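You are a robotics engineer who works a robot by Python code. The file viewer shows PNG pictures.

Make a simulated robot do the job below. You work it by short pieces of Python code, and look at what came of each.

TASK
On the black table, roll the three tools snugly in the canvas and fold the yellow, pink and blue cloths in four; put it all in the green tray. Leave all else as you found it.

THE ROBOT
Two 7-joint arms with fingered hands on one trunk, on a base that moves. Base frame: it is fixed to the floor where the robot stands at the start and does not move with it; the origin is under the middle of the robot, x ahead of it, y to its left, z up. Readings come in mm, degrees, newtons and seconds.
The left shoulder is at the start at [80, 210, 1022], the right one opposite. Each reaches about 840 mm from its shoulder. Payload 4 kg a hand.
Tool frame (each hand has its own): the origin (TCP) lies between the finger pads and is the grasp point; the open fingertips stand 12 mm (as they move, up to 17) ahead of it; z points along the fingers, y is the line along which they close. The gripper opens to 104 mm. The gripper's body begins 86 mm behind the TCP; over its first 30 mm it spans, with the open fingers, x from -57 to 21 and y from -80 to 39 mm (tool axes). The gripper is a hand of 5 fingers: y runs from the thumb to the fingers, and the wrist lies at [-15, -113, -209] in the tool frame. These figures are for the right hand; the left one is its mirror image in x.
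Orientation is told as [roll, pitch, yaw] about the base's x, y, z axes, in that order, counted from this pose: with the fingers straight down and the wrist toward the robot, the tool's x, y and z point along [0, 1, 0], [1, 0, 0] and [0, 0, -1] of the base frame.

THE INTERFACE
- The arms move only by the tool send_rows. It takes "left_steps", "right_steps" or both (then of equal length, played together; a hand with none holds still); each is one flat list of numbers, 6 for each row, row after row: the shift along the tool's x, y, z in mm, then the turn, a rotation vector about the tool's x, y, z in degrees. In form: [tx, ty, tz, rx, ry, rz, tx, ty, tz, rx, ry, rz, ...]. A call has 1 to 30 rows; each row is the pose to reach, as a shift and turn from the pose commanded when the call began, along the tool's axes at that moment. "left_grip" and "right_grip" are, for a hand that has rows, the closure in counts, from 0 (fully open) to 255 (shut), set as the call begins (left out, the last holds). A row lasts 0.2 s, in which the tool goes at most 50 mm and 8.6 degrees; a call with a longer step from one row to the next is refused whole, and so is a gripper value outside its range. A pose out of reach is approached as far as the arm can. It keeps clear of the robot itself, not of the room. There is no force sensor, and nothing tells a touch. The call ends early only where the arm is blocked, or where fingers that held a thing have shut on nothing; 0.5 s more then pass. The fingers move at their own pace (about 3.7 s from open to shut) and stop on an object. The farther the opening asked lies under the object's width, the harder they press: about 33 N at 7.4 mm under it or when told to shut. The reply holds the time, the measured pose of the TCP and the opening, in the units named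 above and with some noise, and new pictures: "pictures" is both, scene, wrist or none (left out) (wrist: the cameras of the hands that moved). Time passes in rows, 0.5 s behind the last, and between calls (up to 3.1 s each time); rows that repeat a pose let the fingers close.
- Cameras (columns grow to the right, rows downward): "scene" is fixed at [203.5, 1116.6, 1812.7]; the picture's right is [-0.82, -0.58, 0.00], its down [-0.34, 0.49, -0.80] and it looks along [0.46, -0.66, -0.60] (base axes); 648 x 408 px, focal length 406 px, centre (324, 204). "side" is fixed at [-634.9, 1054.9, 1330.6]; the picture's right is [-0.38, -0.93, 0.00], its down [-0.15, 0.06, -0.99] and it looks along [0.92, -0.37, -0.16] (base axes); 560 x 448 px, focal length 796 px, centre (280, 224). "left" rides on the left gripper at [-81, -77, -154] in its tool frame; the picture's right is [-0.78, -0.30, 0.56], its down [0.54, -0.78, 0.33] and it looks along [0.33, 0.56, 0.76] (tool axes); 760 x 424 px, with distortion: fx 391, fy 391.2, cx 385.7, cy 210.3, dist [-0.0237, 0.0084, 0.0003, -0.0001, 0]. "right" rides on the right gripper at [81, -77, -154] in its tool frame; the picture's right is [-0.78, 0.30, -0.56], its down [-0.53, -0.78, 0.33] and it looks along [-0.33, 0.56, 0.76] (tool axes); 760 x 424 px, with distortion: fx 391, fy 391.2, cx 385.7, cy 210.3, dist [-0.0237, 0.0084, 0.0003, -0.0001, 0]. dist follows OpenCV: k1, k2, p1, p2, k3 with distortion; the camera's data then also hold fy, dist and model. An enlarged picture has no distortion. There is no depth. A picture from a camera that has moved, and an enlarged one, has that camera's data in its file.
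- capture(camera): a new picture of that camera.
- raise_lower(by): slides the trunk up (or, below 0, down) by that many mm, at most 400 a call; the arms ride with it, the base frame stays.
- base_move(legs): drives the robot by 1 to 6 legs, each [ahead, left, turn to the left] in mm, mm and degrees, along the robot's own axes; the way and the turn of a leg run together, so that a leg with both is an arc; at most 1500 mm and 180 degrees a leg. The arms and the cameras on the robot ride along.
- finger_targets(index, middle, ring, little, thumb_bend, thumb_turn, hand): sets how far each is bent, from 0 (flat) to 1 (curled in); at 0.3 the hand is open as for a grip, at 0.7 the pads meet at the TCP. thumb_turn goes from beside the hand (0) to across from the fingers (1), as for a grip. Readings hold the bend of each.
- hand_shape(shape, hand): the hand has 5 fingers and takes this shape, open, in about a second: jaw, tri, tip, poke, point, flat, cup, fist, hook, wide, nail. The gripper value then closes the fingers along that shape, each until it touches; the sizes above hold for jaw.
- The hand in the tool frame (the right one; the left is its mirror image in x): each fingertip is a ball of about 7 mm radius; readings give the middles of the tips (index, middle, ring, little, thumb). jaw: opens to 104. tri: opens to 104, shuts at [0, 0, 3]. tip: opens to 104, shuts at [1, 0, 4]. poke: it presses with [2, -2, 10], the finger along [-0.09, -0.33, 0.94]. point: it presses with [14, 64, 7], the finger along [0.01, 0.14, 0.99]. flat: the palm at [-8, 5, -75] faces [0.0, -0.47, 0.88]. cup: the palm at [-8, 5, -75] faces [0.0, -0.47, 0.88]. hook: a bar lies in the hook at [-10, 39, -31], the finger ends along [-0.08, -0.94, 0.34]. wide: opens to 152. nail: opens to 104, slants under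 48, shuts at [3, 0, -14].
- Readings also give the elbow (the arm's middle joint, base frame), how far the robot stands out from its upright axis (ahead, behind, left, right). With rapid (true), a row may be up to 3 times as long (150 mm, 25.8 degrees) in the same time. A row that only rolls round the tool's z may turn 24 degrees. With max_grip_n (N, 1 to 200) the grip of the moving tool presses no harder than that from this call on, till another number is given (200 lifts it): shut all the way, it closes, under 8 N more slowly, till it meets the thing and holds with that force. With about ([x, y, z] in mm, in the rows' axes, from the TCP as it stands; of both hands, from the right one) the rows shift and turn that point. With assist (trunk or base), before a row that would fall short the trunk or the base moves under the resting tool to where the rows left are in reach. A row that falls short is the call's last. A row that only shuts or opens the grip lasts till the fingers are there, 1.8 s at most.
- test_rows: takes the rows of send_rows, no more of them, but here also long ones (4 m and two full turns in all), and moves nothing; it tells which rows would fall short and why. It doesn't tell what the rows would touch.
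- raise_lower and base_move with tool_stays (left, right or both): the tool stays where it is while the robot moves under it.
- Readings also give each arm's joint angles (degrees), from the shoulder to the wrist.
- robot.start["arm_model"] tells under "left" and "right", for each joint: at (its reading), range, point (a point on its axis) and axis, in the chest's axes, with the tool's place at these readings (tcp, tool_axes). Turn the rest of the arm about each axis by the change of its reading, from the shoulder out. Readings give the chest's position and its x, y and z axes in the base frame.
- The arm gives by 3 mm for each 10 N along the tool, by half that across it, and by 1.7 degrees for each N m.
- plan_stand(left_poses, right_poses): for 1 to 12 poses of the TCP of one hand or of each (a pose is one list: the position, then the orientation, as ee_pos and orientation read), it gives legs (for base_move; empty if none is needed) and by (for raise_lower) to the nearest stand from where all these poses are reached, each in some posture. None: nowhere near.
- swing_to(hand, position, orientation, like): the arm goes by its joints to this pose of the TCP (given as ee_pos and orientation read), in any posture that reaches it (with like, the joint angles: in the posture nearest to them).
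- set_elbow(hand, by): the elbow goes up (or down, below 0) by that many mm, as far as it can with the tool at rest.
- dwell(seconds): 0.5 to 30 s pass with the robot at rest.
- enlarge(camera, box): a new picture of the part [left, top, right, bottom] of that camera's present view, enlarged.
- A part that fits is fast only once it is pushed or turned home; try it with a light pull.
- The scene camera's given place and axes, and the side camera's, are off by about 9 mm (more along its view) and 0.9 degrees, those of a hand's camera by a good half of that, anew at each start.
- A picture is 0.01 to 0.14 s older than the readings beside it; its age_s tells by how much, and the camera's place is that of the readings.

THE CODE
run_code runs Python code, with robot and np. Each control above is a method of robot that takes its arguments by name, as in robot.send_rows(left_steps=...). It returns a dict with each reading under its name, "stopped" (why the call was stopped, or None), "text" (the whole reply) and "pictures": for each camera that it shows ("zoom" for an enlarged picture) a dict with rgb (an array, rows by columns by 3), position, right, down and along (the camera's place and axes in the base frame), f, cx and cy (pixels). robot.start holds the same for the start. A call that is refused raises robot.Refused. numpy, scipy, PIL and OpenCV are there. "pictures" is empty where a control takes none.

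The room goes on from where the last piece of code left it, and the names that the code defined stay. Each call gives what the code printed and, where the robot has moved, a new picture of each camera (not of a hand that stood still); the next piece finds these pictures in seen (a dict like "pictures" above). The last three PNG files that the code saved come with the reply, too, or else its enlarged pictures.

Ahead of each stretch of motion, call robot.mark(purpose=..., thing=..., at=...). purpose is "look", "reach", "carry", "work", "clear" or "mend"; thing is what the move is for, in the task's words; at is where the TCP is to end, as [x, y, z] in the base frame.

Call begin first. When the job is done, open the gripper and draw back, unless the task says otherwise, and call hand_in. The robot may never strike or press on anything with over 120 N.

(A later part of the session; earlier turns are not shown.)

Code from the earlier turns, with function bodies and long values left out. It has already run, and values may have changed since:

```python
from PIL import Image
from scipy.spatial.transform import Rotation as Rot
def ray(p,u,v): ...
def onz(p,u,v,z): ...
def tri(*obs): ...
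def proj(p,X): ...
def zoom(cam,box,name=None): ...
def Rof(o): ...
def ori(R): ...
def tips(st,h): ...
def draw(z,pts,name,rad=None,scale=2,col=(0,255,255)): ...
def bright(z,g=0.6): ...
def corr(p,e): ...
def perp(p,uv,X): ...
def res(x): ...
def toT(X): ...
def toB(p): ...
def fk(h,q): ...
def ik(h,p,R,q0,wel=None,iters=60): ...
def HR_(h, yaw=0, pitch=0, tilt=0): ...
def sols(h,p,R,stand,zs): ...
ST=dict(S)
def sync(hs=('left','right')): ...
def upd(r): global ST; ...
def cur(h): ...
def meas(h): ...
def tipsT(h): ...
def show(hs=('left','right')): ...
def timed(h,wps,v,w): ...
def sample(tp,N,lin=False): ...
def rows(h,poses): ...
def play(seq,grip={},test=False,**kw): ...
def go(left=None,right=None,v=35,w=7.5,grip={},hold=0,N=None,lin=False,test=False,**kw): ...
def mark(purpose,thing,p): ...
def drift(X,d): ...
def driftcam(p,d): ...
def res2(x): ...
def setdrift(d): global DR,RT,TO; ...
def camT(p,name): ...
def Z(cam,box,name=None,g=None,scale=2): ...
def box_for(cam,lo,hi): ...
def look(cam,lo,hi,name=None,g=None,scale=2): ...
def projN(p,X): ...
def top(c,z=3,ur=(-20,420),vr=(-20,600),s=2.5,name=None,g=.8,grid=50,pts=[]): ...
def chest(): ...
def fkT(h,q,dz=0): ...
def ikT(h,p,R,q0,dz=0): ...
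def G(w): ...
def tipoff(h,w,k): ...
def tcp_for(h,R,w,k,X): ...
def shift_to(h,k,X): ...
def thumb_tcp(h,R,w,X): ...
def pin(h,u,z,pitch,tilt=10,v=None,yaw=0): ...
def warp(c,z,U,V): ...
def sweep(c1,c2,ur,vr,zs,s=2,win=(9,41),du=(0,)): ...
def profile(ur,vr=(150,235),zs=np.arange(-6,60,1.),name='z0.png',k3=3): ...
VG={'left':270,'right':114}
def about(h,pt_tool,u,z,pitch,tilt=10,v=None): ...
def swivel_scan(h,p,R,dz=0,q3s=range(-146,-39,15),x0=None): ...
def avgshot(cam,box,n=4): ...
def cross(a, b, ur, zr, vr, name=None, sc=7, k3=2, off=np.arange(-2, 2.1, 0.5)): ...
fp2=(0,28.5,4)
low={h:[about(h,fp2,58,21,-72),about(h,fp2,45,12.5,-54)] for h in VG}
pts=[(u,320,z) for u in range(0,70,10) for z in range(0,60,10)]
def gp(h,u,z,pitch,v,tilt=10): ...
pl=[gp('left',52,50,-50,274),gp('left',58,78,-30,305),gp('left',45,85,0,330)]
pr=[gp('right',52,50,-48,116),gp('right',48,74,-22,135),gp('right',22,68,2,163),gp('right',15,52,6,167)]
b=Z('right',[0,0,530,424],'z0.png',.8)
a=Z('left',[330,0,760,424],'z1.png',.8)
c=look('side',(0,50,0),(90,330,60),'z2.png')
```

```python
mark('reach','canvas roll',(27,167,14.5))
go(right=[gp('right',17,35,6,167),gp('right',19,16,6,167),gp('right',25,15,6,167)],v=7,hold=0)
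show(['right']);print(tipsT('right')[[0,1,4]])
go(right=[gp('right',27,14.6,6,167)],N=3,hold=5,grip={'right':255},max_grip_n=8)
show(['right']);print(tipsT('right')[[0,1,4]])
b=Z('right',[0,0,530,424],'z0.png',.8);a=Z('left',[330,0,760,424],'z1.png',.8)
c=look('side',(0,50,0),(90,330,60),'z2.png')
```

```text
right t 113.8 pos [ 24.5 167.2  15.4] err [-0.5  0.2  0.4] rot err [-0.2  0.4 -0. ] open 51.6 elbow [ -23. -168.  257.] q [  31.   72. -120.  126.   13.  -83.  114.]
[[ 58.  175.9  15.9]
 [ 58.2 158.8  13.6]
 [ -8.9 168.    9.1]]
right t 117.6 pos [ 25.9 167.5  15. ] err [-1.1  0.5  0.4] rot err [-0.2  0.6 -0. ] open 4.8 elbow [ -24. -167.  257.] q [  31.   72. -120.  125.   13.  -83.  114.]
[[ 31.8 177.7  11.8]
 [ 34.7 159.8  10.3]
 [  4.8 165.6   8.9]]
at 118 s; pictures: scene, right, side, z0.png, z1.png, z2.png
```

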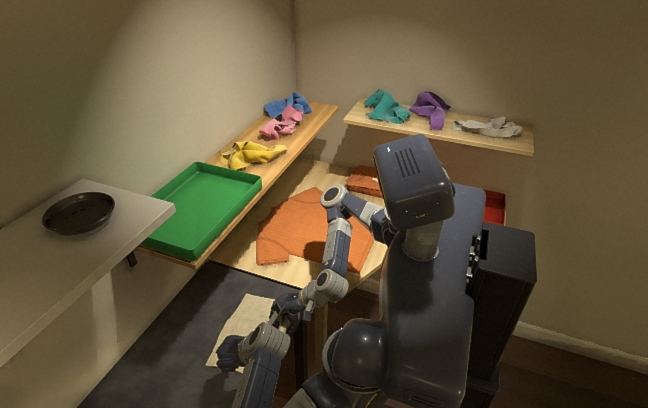

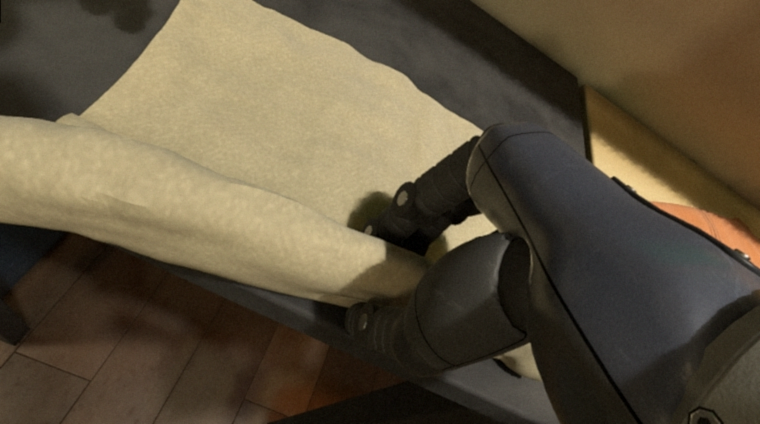

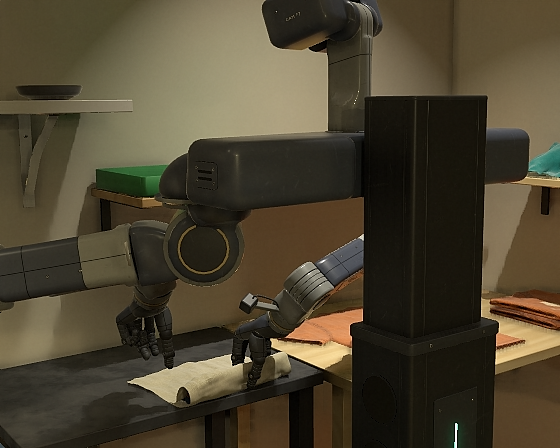

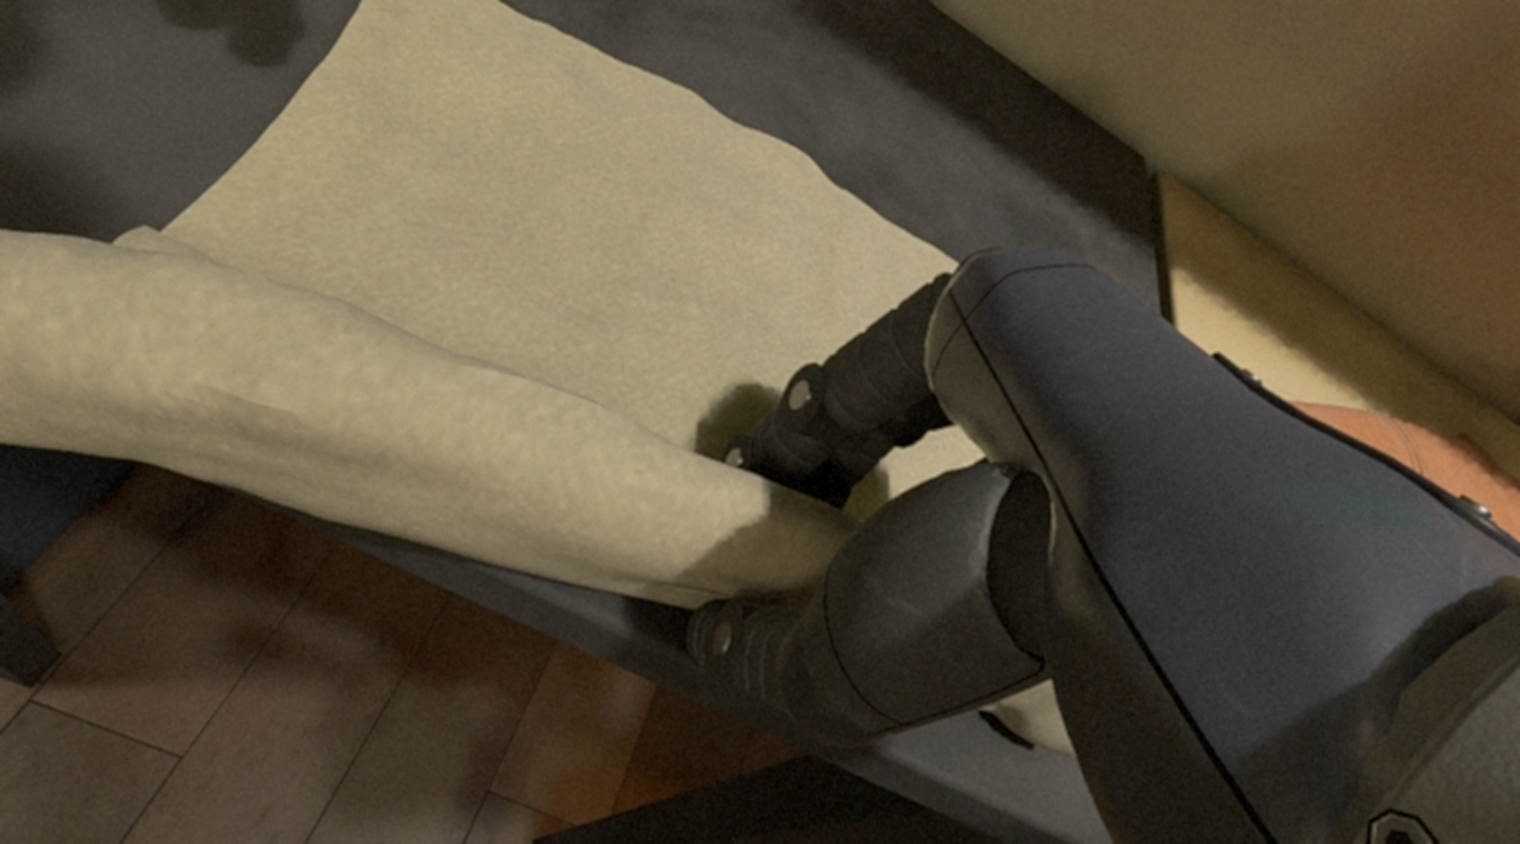

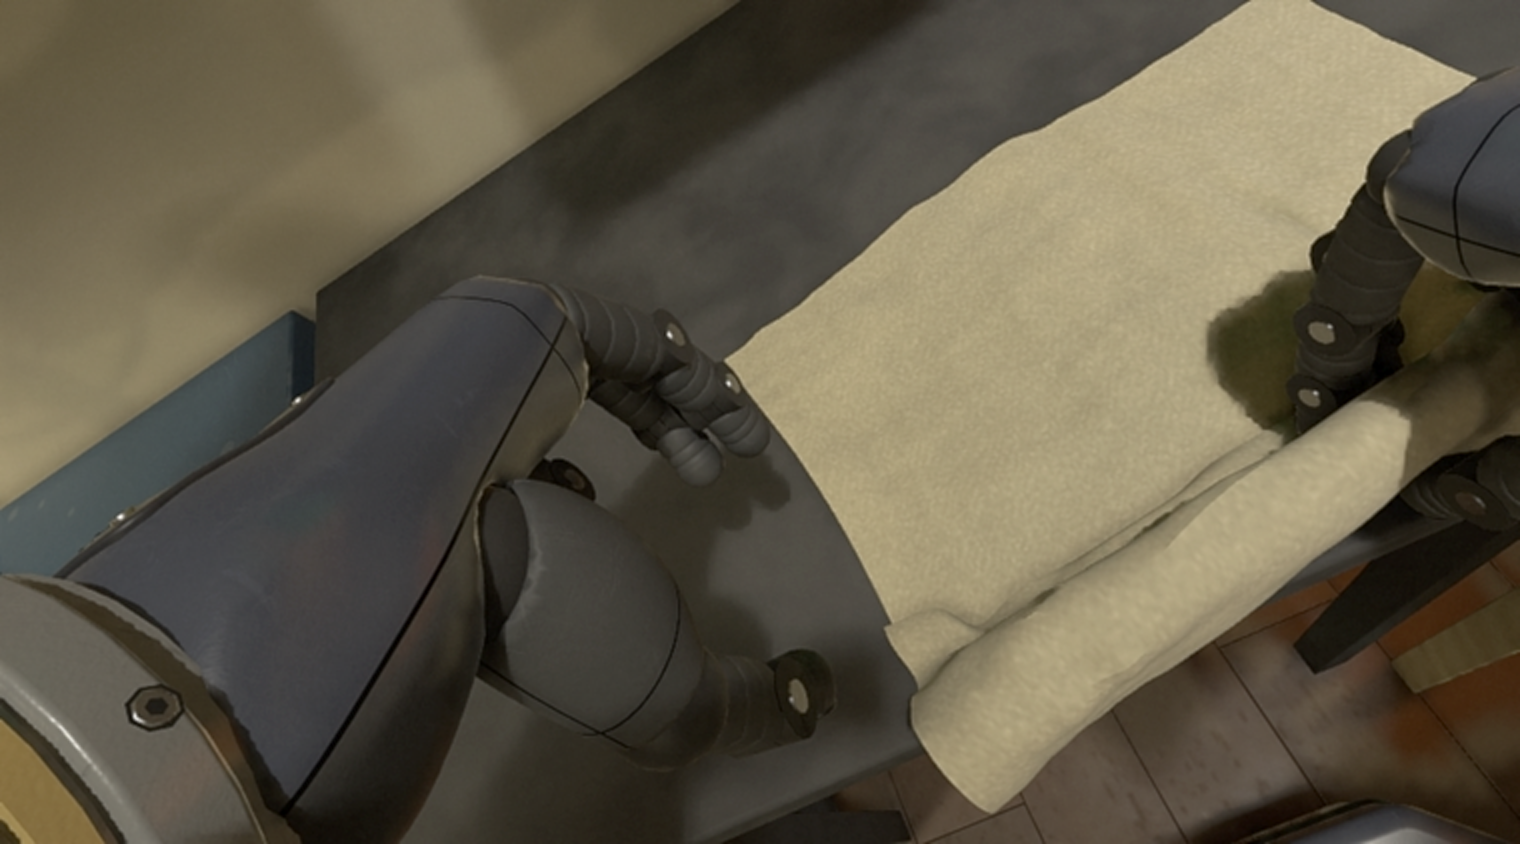

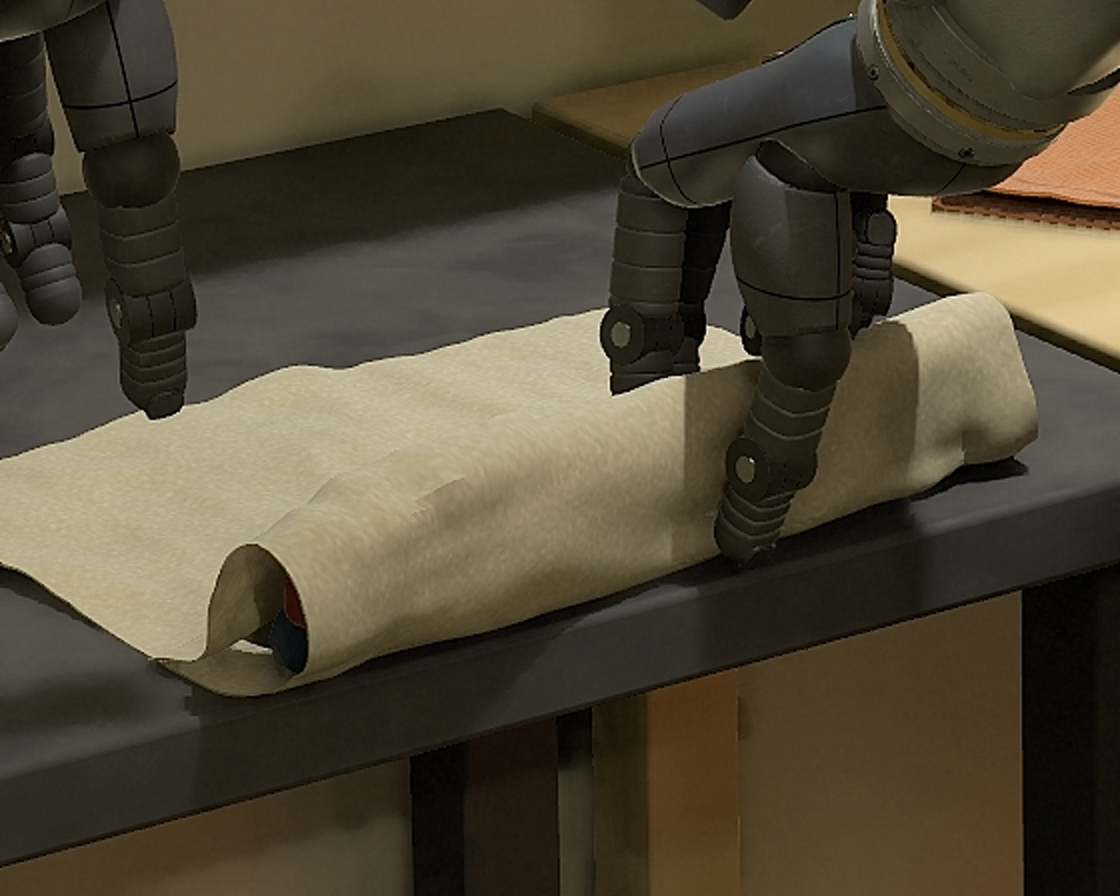

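```python
def rigid(h,piv,steps):
    # steps: (new pivot place, turn forward about v in degrees, yaw about z applied first)
    p,R=cur(h);o=R.T@(np.array(piv,float)-p);out=[]
    for X,a,y in steps:
        R2=Rot.from_euler('y',a,degrees=True).as_matrix()@Rot.from_euler('z',y,degrees=True).as_matrix()@R
        out.append((np.array(X,float)-R2@o,R2))
    return out
pr=rigid('right',(20.5,167,8.6),[((30,167,14),10,-7),((42,167,21),35,-9),((52,167,28),58,-9),((58,167,33),76,-9)])
pl=[gp('left',30,90,20,350)]
mark('work','canvas roll',pr[-1][0])
go(left=pl,right=pr,v=8,w=6)
show();print(tipsT('right')[[0,1,4]])
b=Z('right',[0,0,530,424],'z0.png',.7);a=Z('left',[330,0,760,424],'z1.png',.8)
c=look('side',(0,50,0),(110,330,60),'z2.png')
```

```text
left t 120.9 pos [ 30.2 350.4  89.2] err [ 0.2  0.4 -0.8] rot err [-0.  0. -0.] open 54.8 elbow [-204.  695.  260.] q [  74.   72. -127.  142.   -8.  -67.   93.]
right t 120.9 pos [ 65.8 167.4  29.4] err [0.4 1.4 1.2] rot err [-0.1 -0.   0.2] open 0.6 elbow [ 13. -83. 249.] q [  12.   72.  -87.   55.   97. -104.   58.]
[[ 64.2 176.5  22.7]
 [ 61.2 158.2  22.8]
 [ 53.5 170.6  47.5]]
at 121 s; pictures: scene, right, left, side, z0.png, z1.png, z2.png
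```

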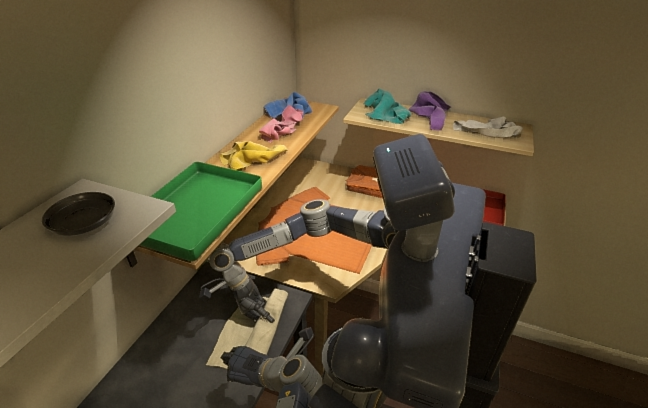

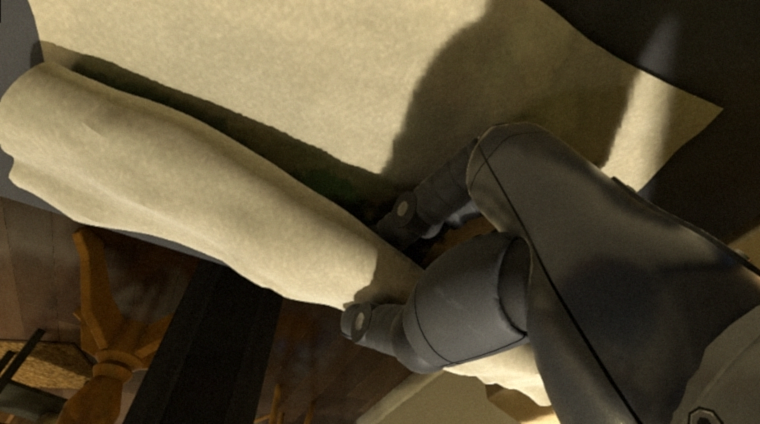

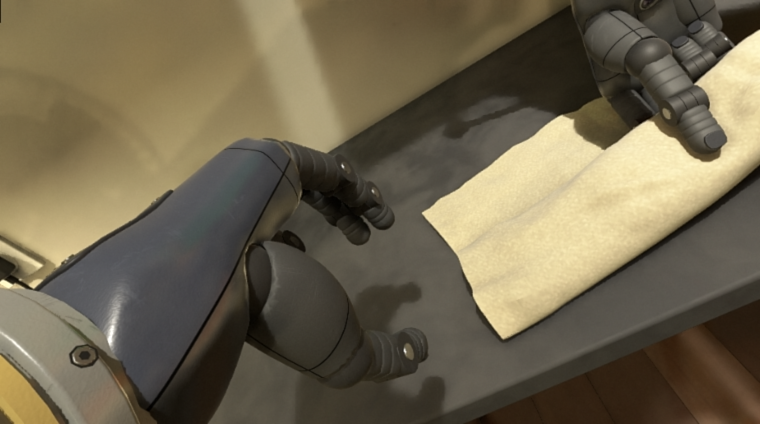

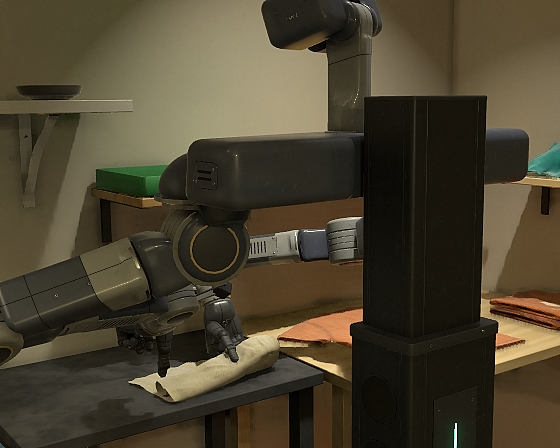

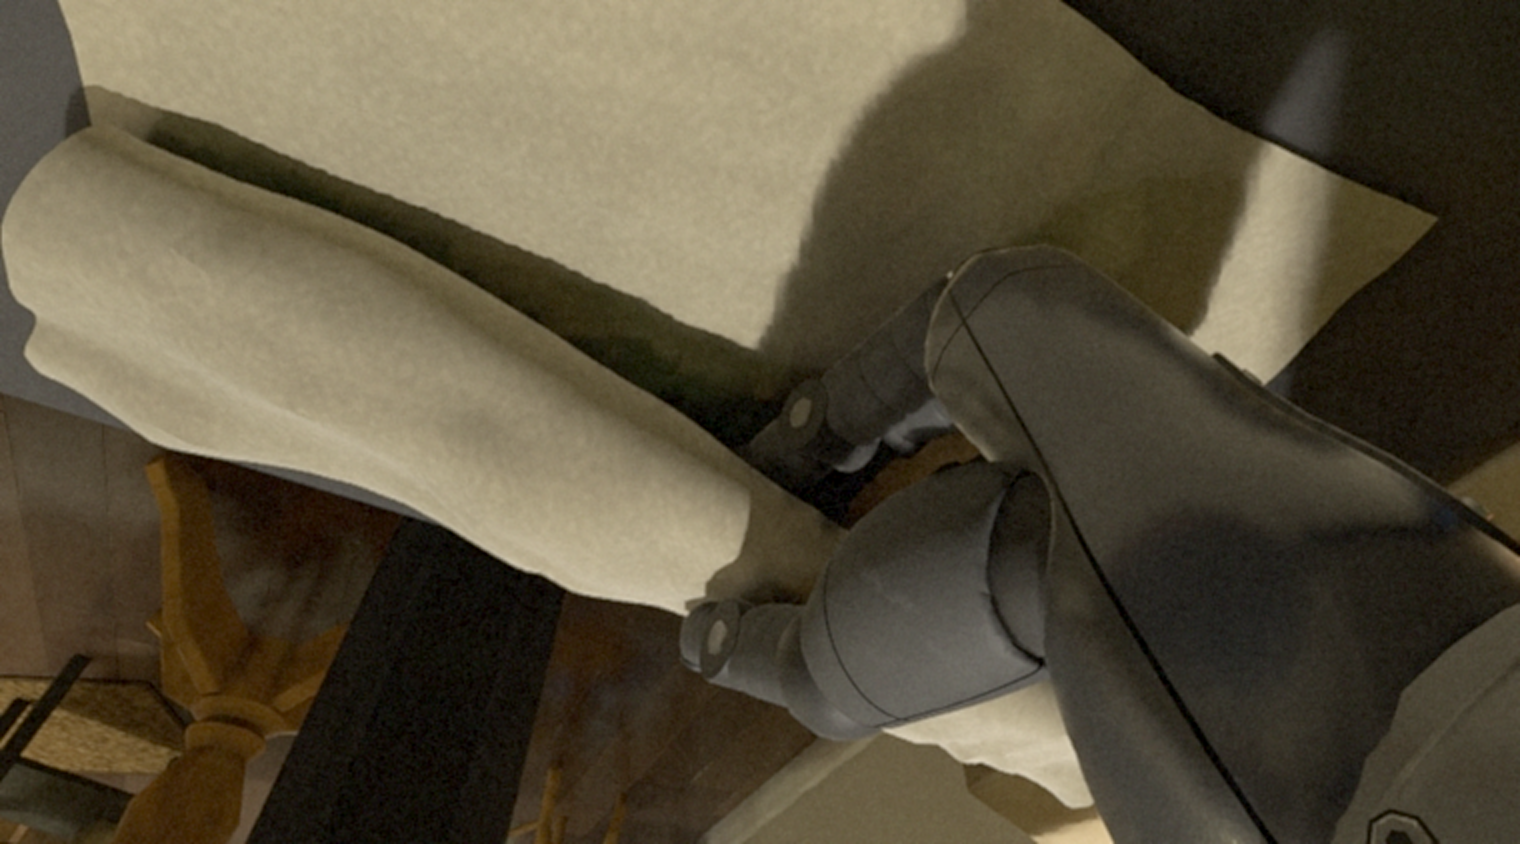

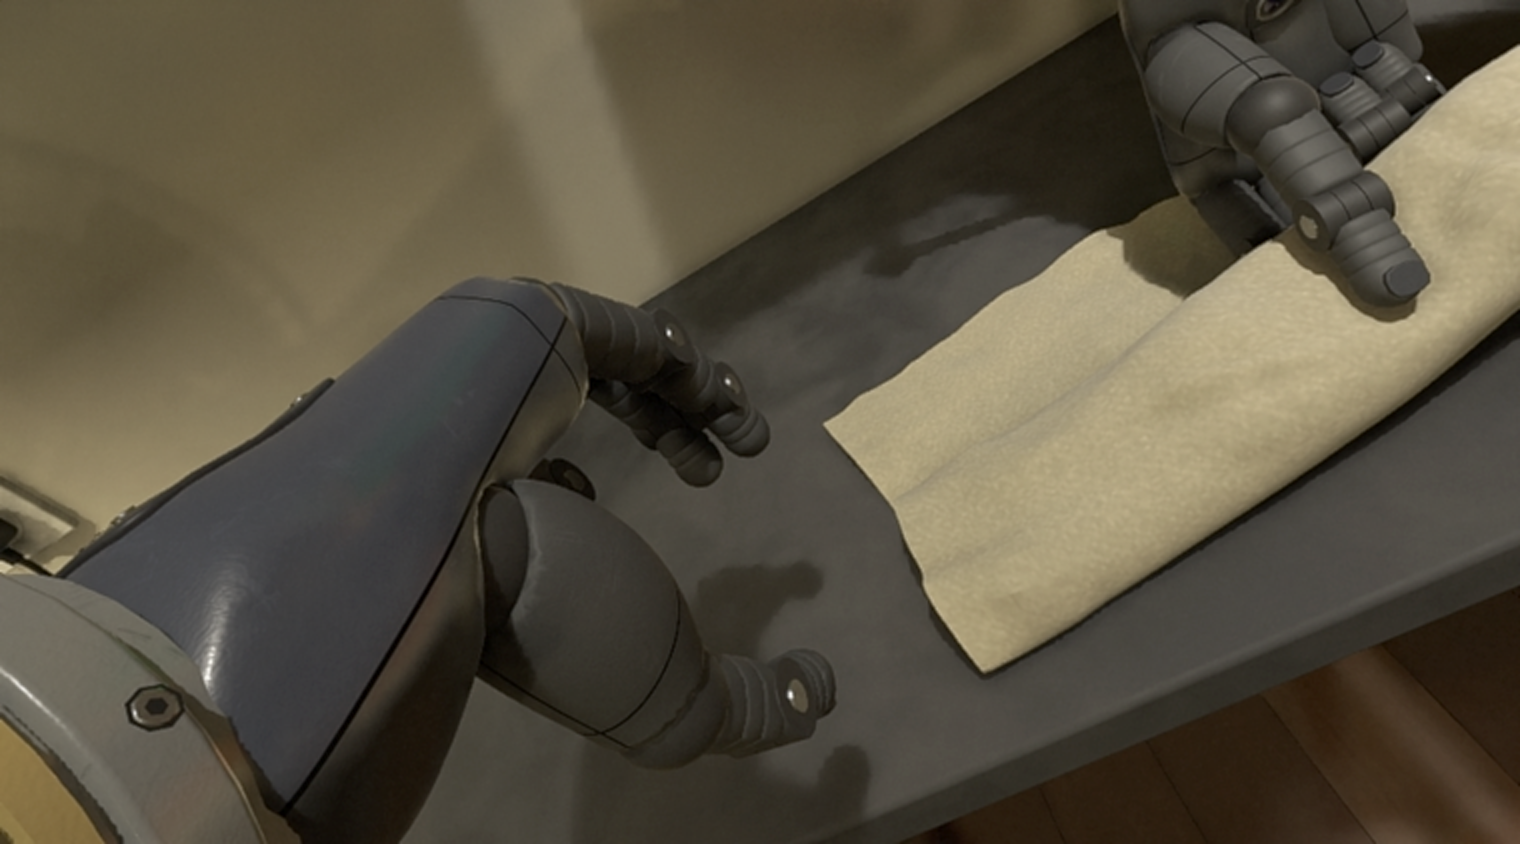

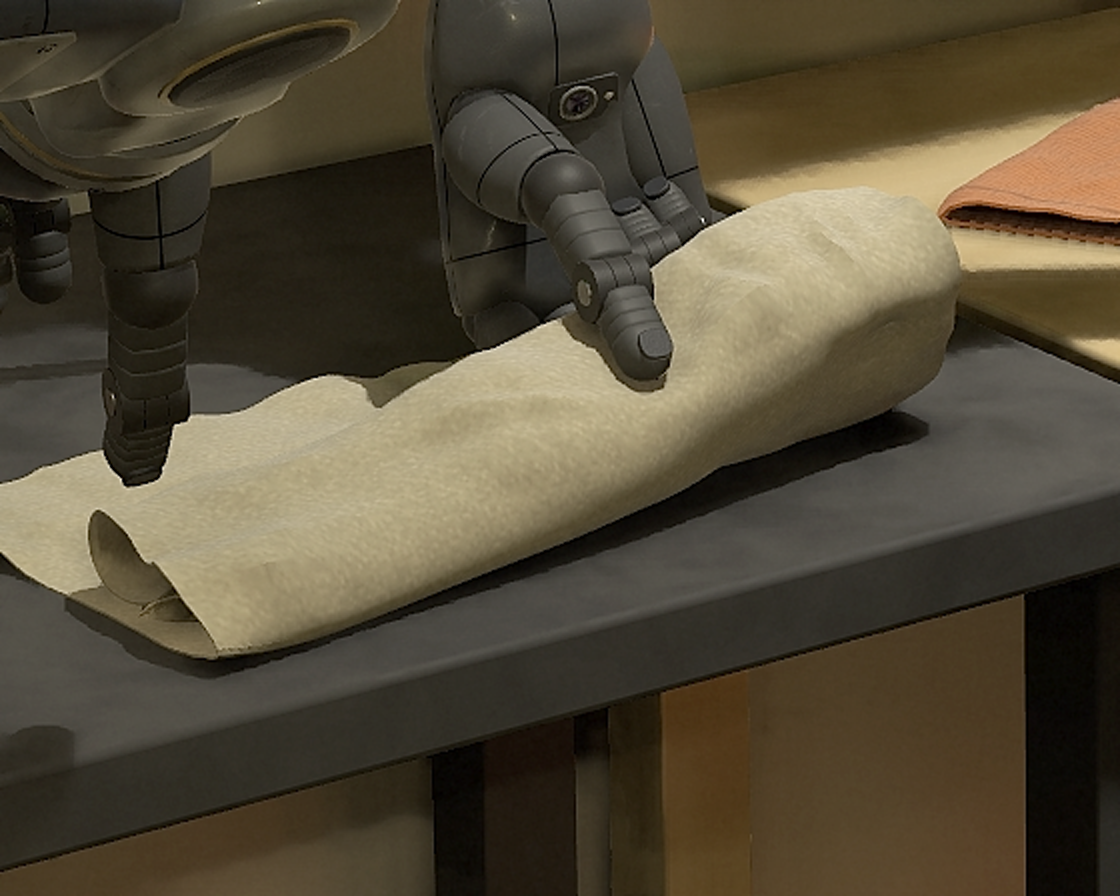

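```python
print(ST['right_fingertips'],ST['right_bend'])
c=look('scene',(0,50,0),(130,330,60),'z0.png',.7)
ia=top(c,z=28,ur=(0,140),vr=(40,340),s=4,grid=20,pts=tipsT('right')[[0,1,4]]);ib=top(b,z=28,ur=(0,140),vr=(40,340),s=4,grid=20,pts=tipsT('right')[[0,1,4]],g=.6);ic=top(a,z=28,ur=(0,140),vr=(40,340),s=4,grid=20,pts=tipsT('right')[[0,1,4]])
Image.fromarray(np.vstack([ia,ib,ic])).save('z1.png')
print(a['position'],b['position'],c['position'])
c=look('side',(10,300,0),(90,330,40));pts=[(u,320,z) for u in range(10,100,10) for z in range(0,40,10)]
draw(bright(c,.6),pts,'z2.png')
```

```text
[[9.2, 4.2, 5.3], [-9.3, 6.0, 5.2], [-25.3, -5.0, -62.6], [-36.4, -5.7, -67.9], [-1.0, -21.5, 5.2]] [0.67, 0.7, 1.0, 1.0, 0.69, 1.0]
[-104.7  295.7  223.5] [195.  230.7 149.1] [-339.6  801.7 1010.8]
at 121 s; pictures: z0.png, z1.png, z2.png
```

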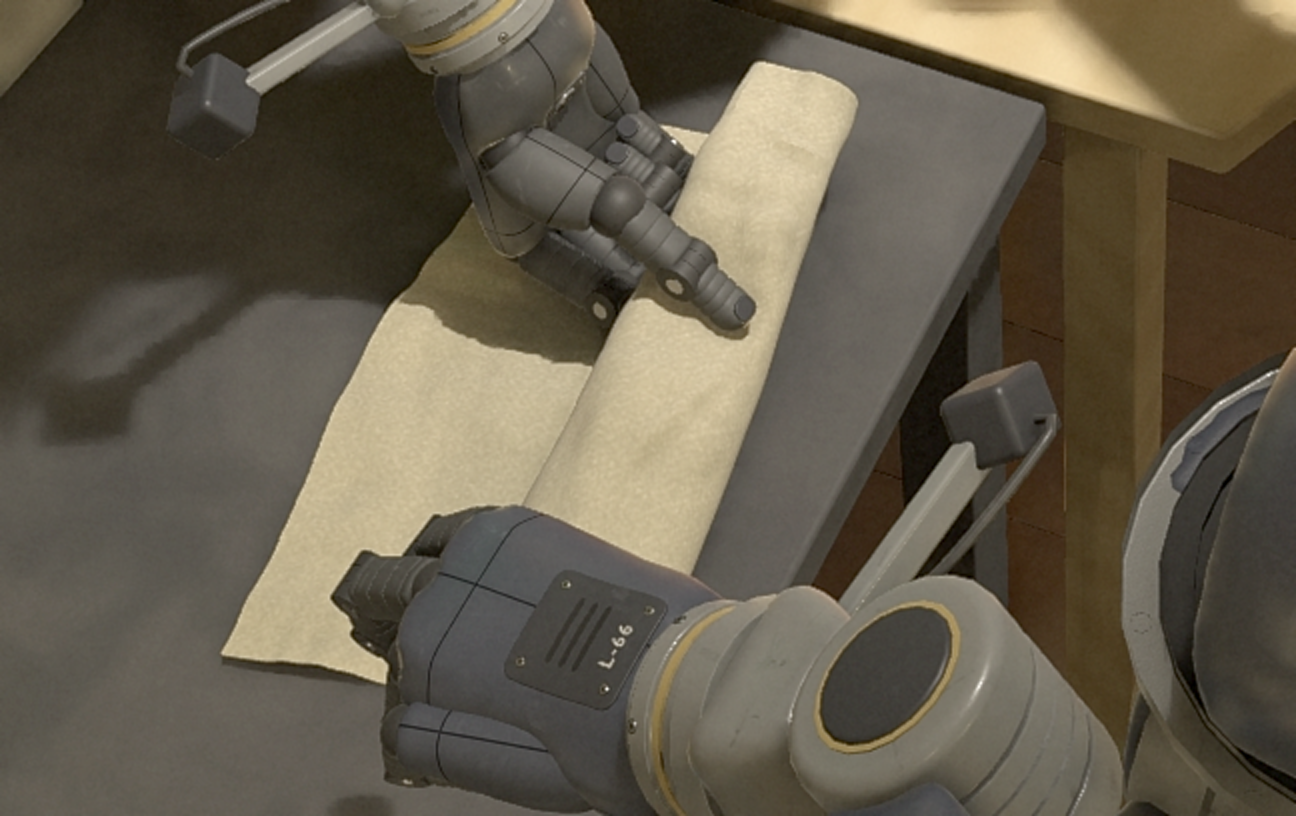

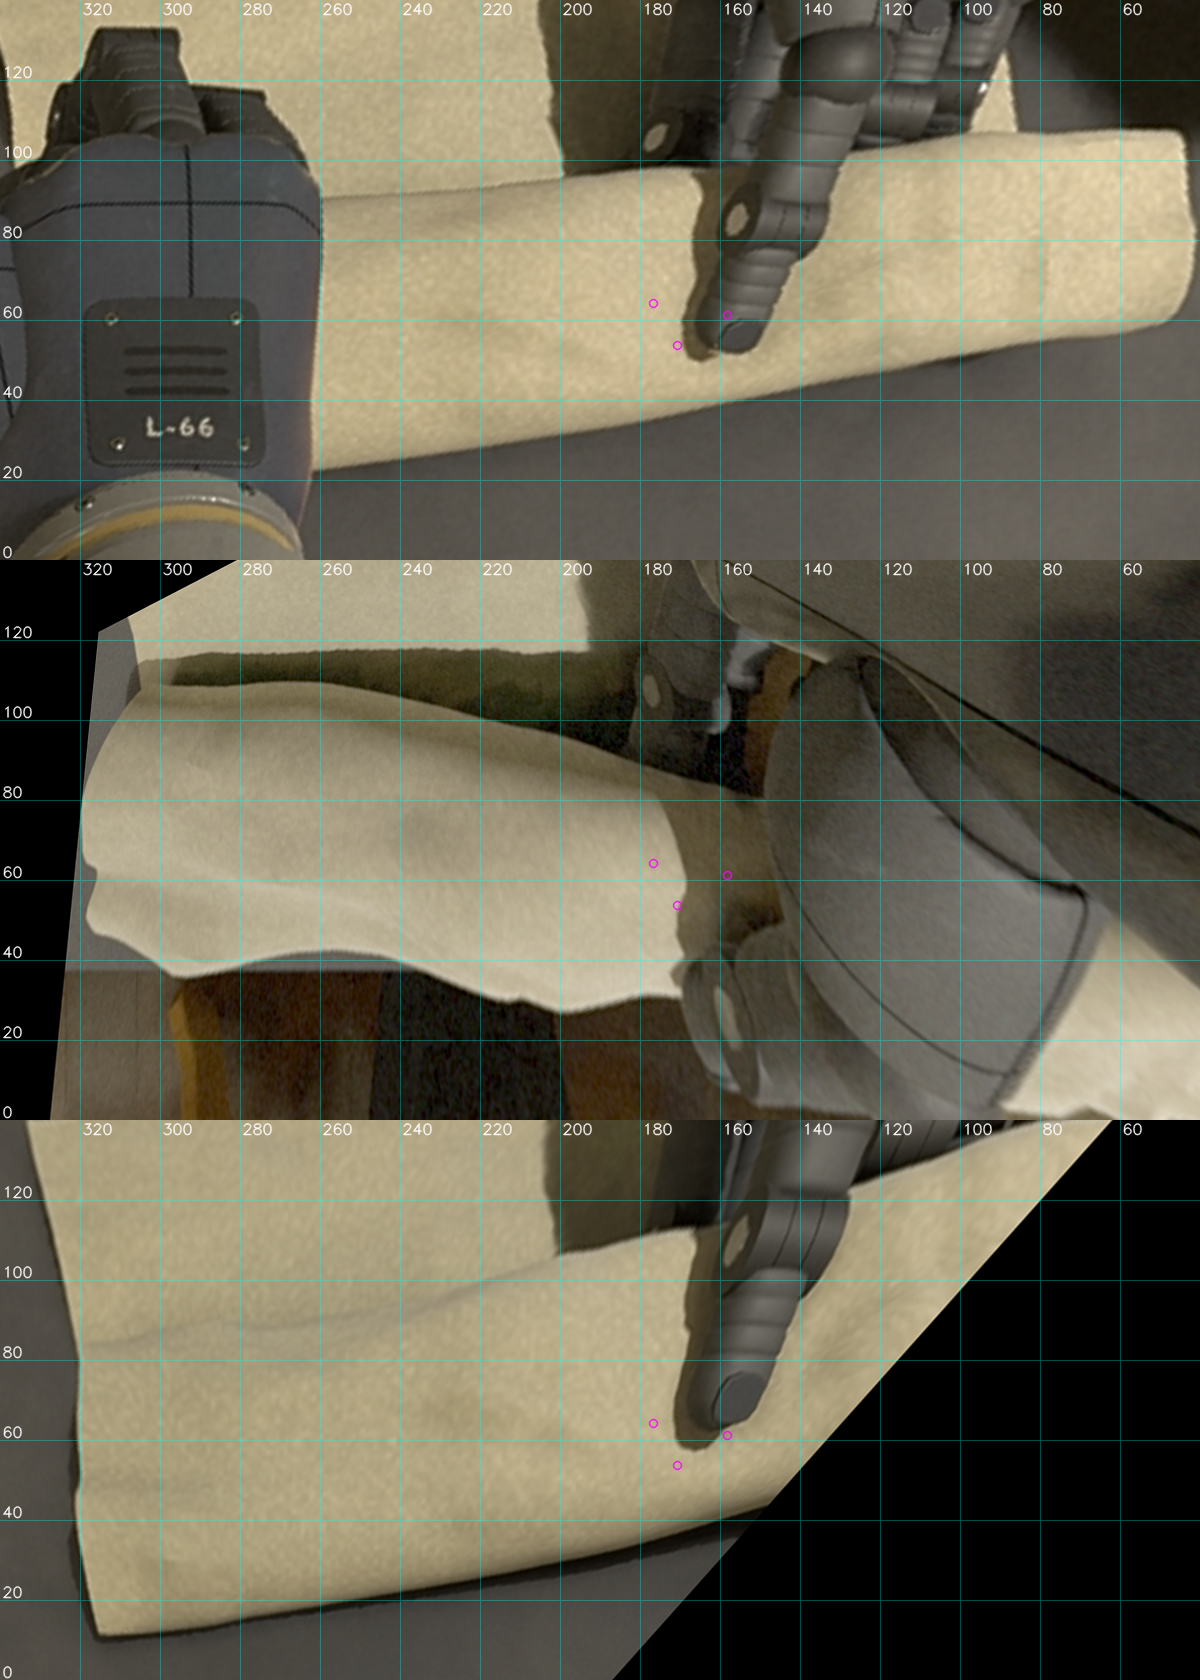

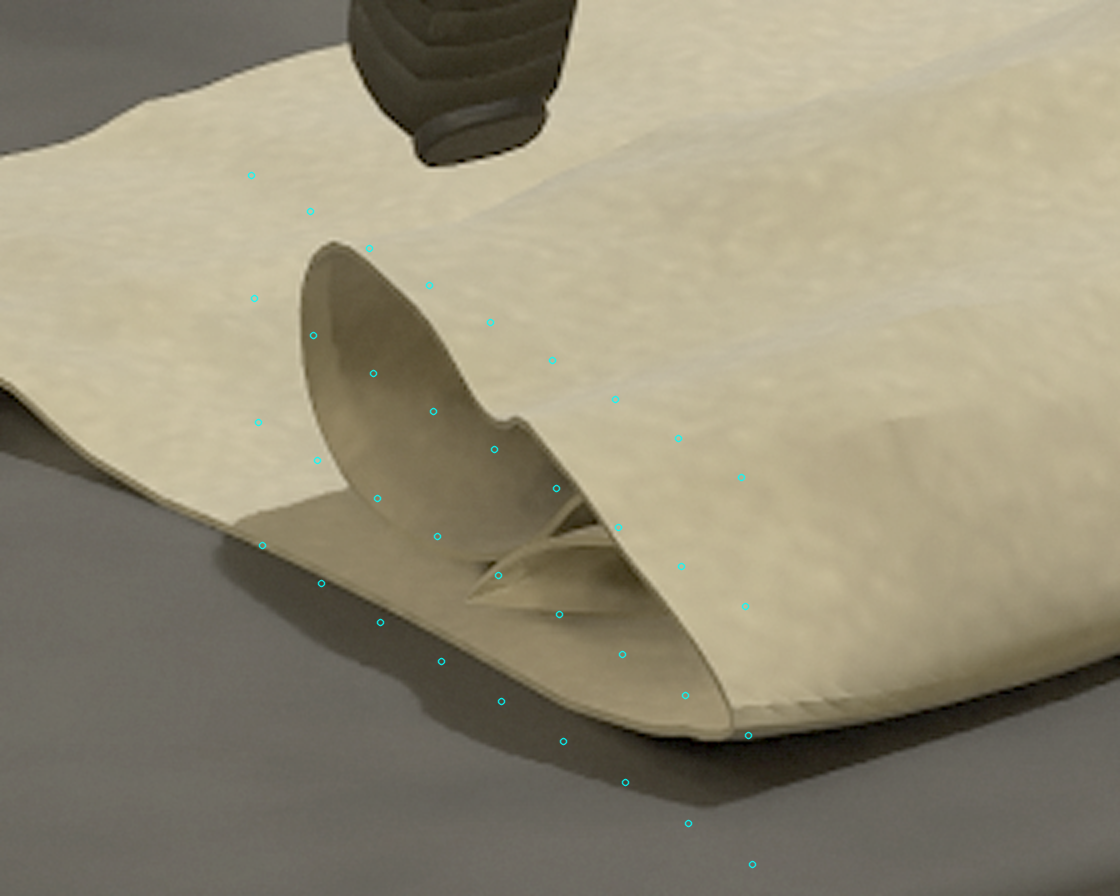

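```python
b2=Z('right',[370,190,520,290]);b3=Z('right',[420,330,570,424])
Image.fromarray(np.vstack([bright(b2,.5)['rgb'],bright(b3,.8)['rgb']])).save('z0.png')
c=look('side',(30,50,0),(110,170,70),'z1.png',.7)
```

```text
at 121 s; pictures: z0.png, z1.png
```

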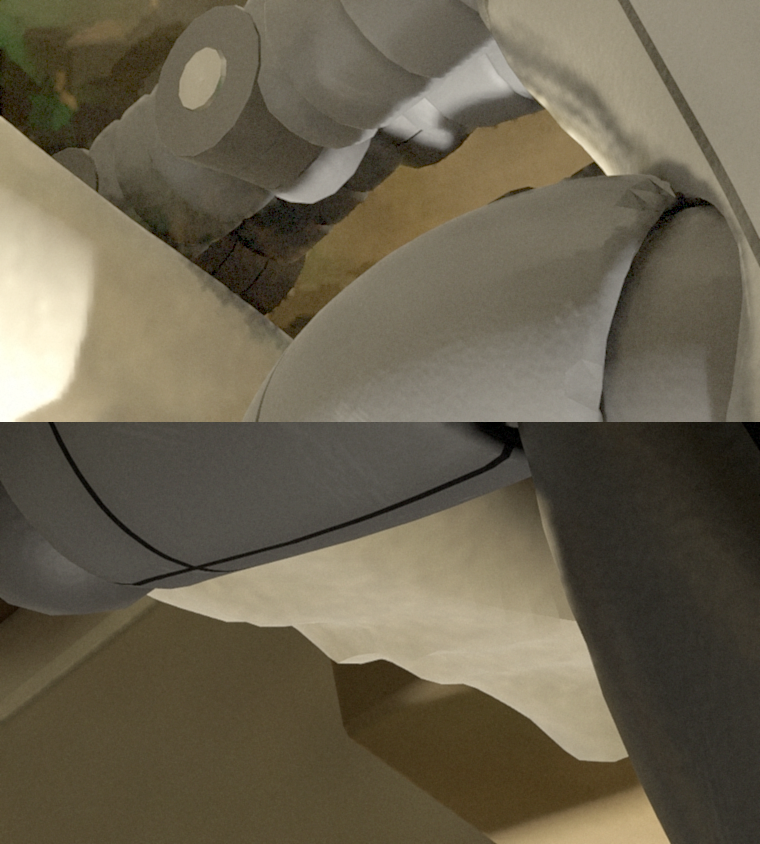

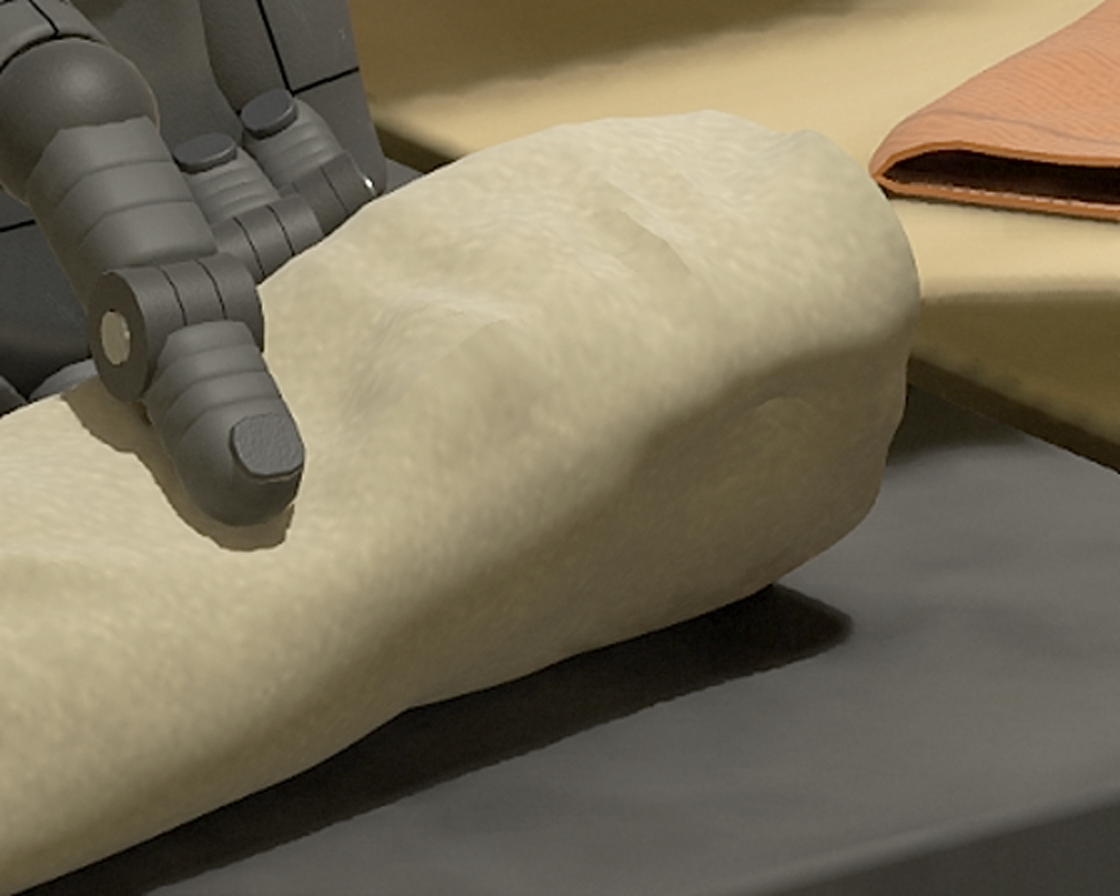

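```python
import inspect
show(('left','right'))
```

```text
left t 120.9 pos [ 30.2 350.4  89.2] err [ 0.2  0.4 -0.8] rot err [-0.  0. -0.] open 54.8 elbow [-204.  695.  260.] q [  74.   72. -127.  142.   -8.  -67.   93.]
right t 120.9 pos [ 65.8 167.4  29.4] err [0.4 1.4 1.2] rot err [-0.1 -0.   0.2] open 0.6 elbow [ 13. -83. 249.] q [  12.   72.  -87.   55.   97. -104.   58.]
at 121 s; pictures: none, as the robot has not moved
```

```python
a=look('left',(0,40,0),(220,340,60),'z0.png')
b=look('side',(0,20,0),(220,360,90),'z1.png')
c=look('scene',(0,20,0),(240,360,90),'z2.png')
```

```text
at 121 s; pictures: z0.png, z1.png, z2.png
```

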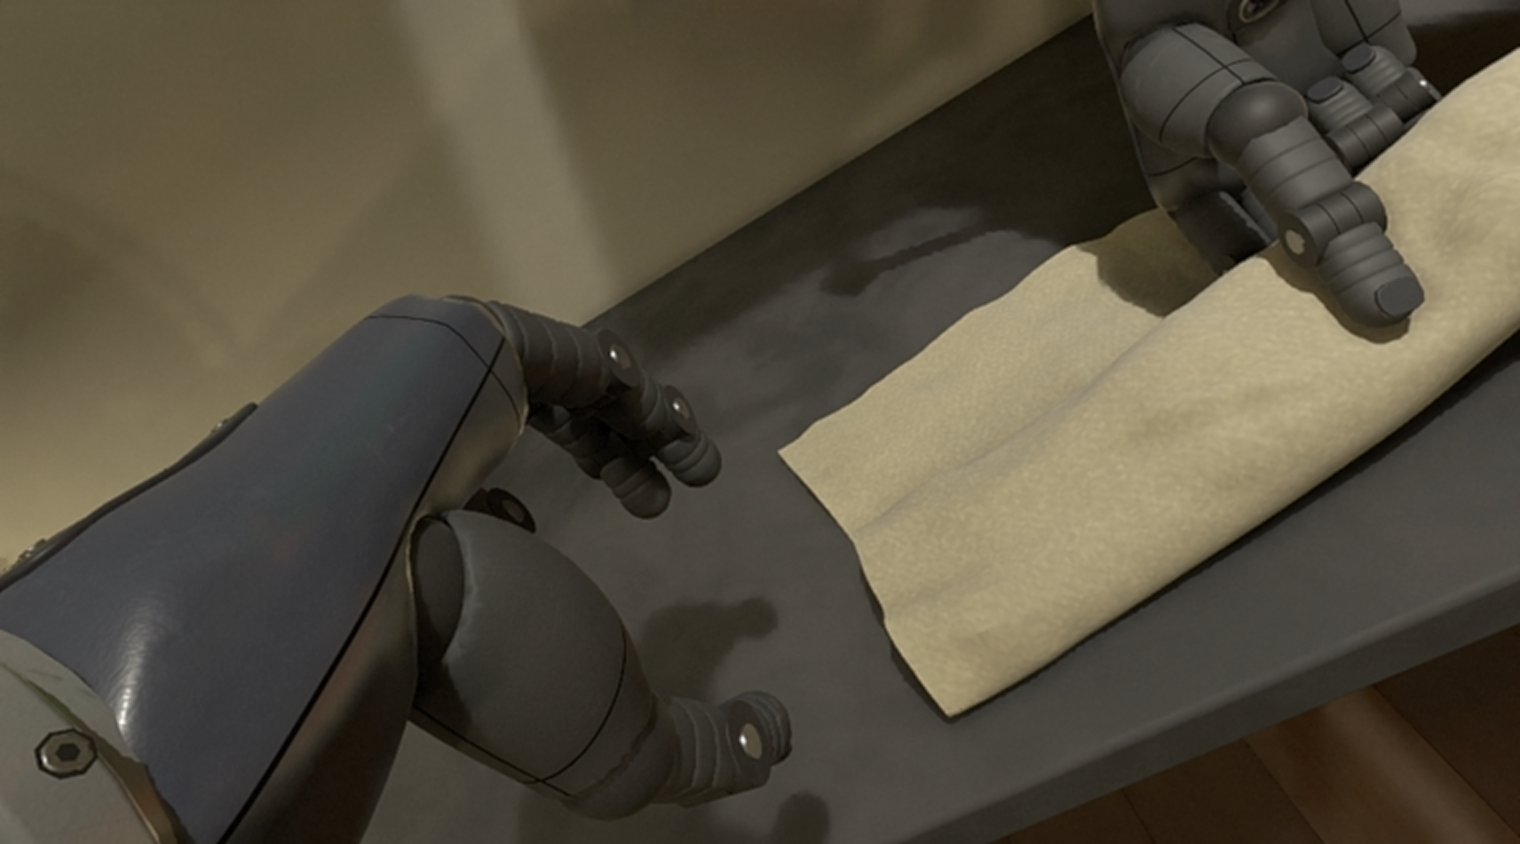

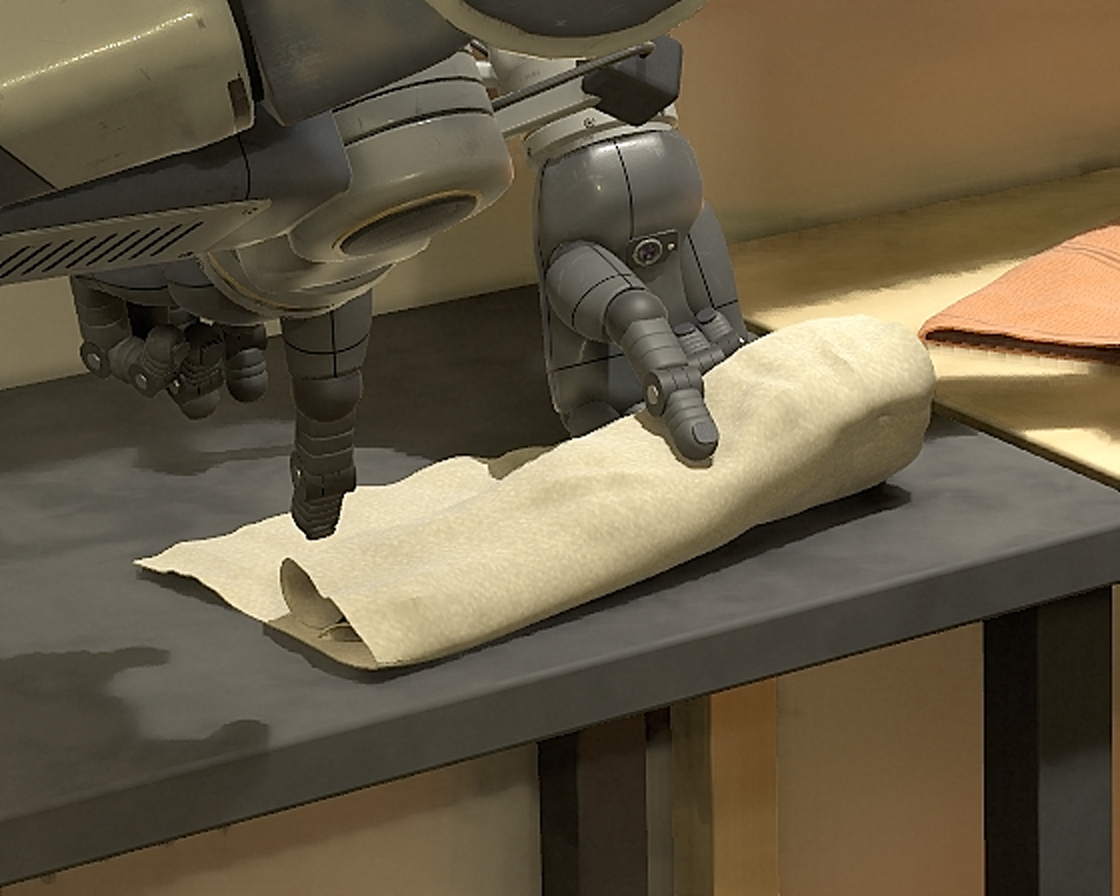

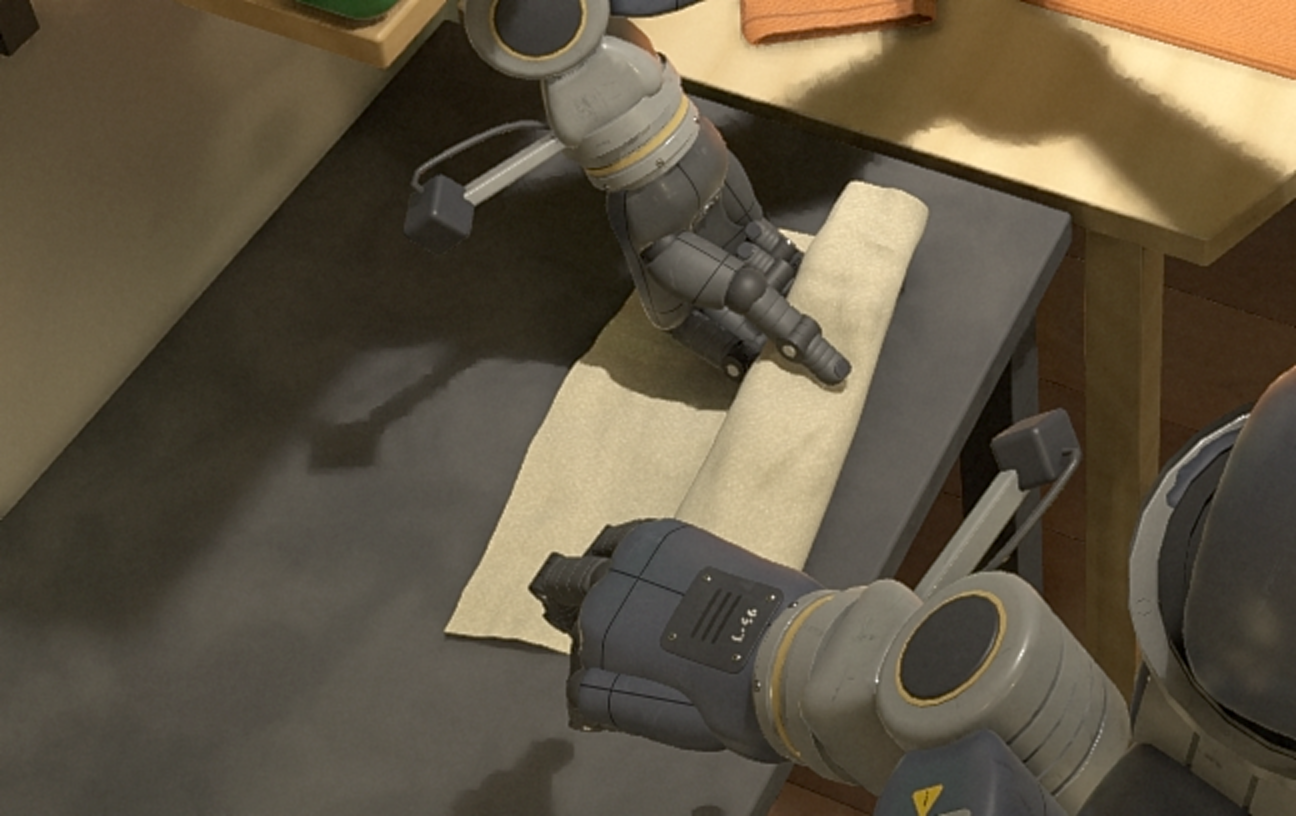

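```python
b=look('side',(10,290,0),(110,340,45),None)
draw(bright(b,.6),[(u,325,0) for u in range(20,200,10)],'z0.png')
a=look('right',(0,40,0),(160,340,60),'z1.png',.6)
c=look('scene',(0,20,0),(240,360,90))
top(c,0,(-20,240),(20,360),s=3,name='z2.png',grid=20)
print(tipsT('right'),tipsT('left'))
```

```text
[[ 64.2 176.5  22.7]
 [ 61.2 158.2  22.8]
 [116.7 134.   59.1]
 [119.1 122.5  62.7]
 [ 53.5 170.6  47.5]] [[ 62.8 340.6  98.6]
 [ 65.  359.1  95.8]
 [  6.  384.7 133.4]
 [  3.6 397.1 136.7]
 [ -1.2 349.9  74.3]]
at 121 s; pictures: z0.png, z1.png, z2.png
```

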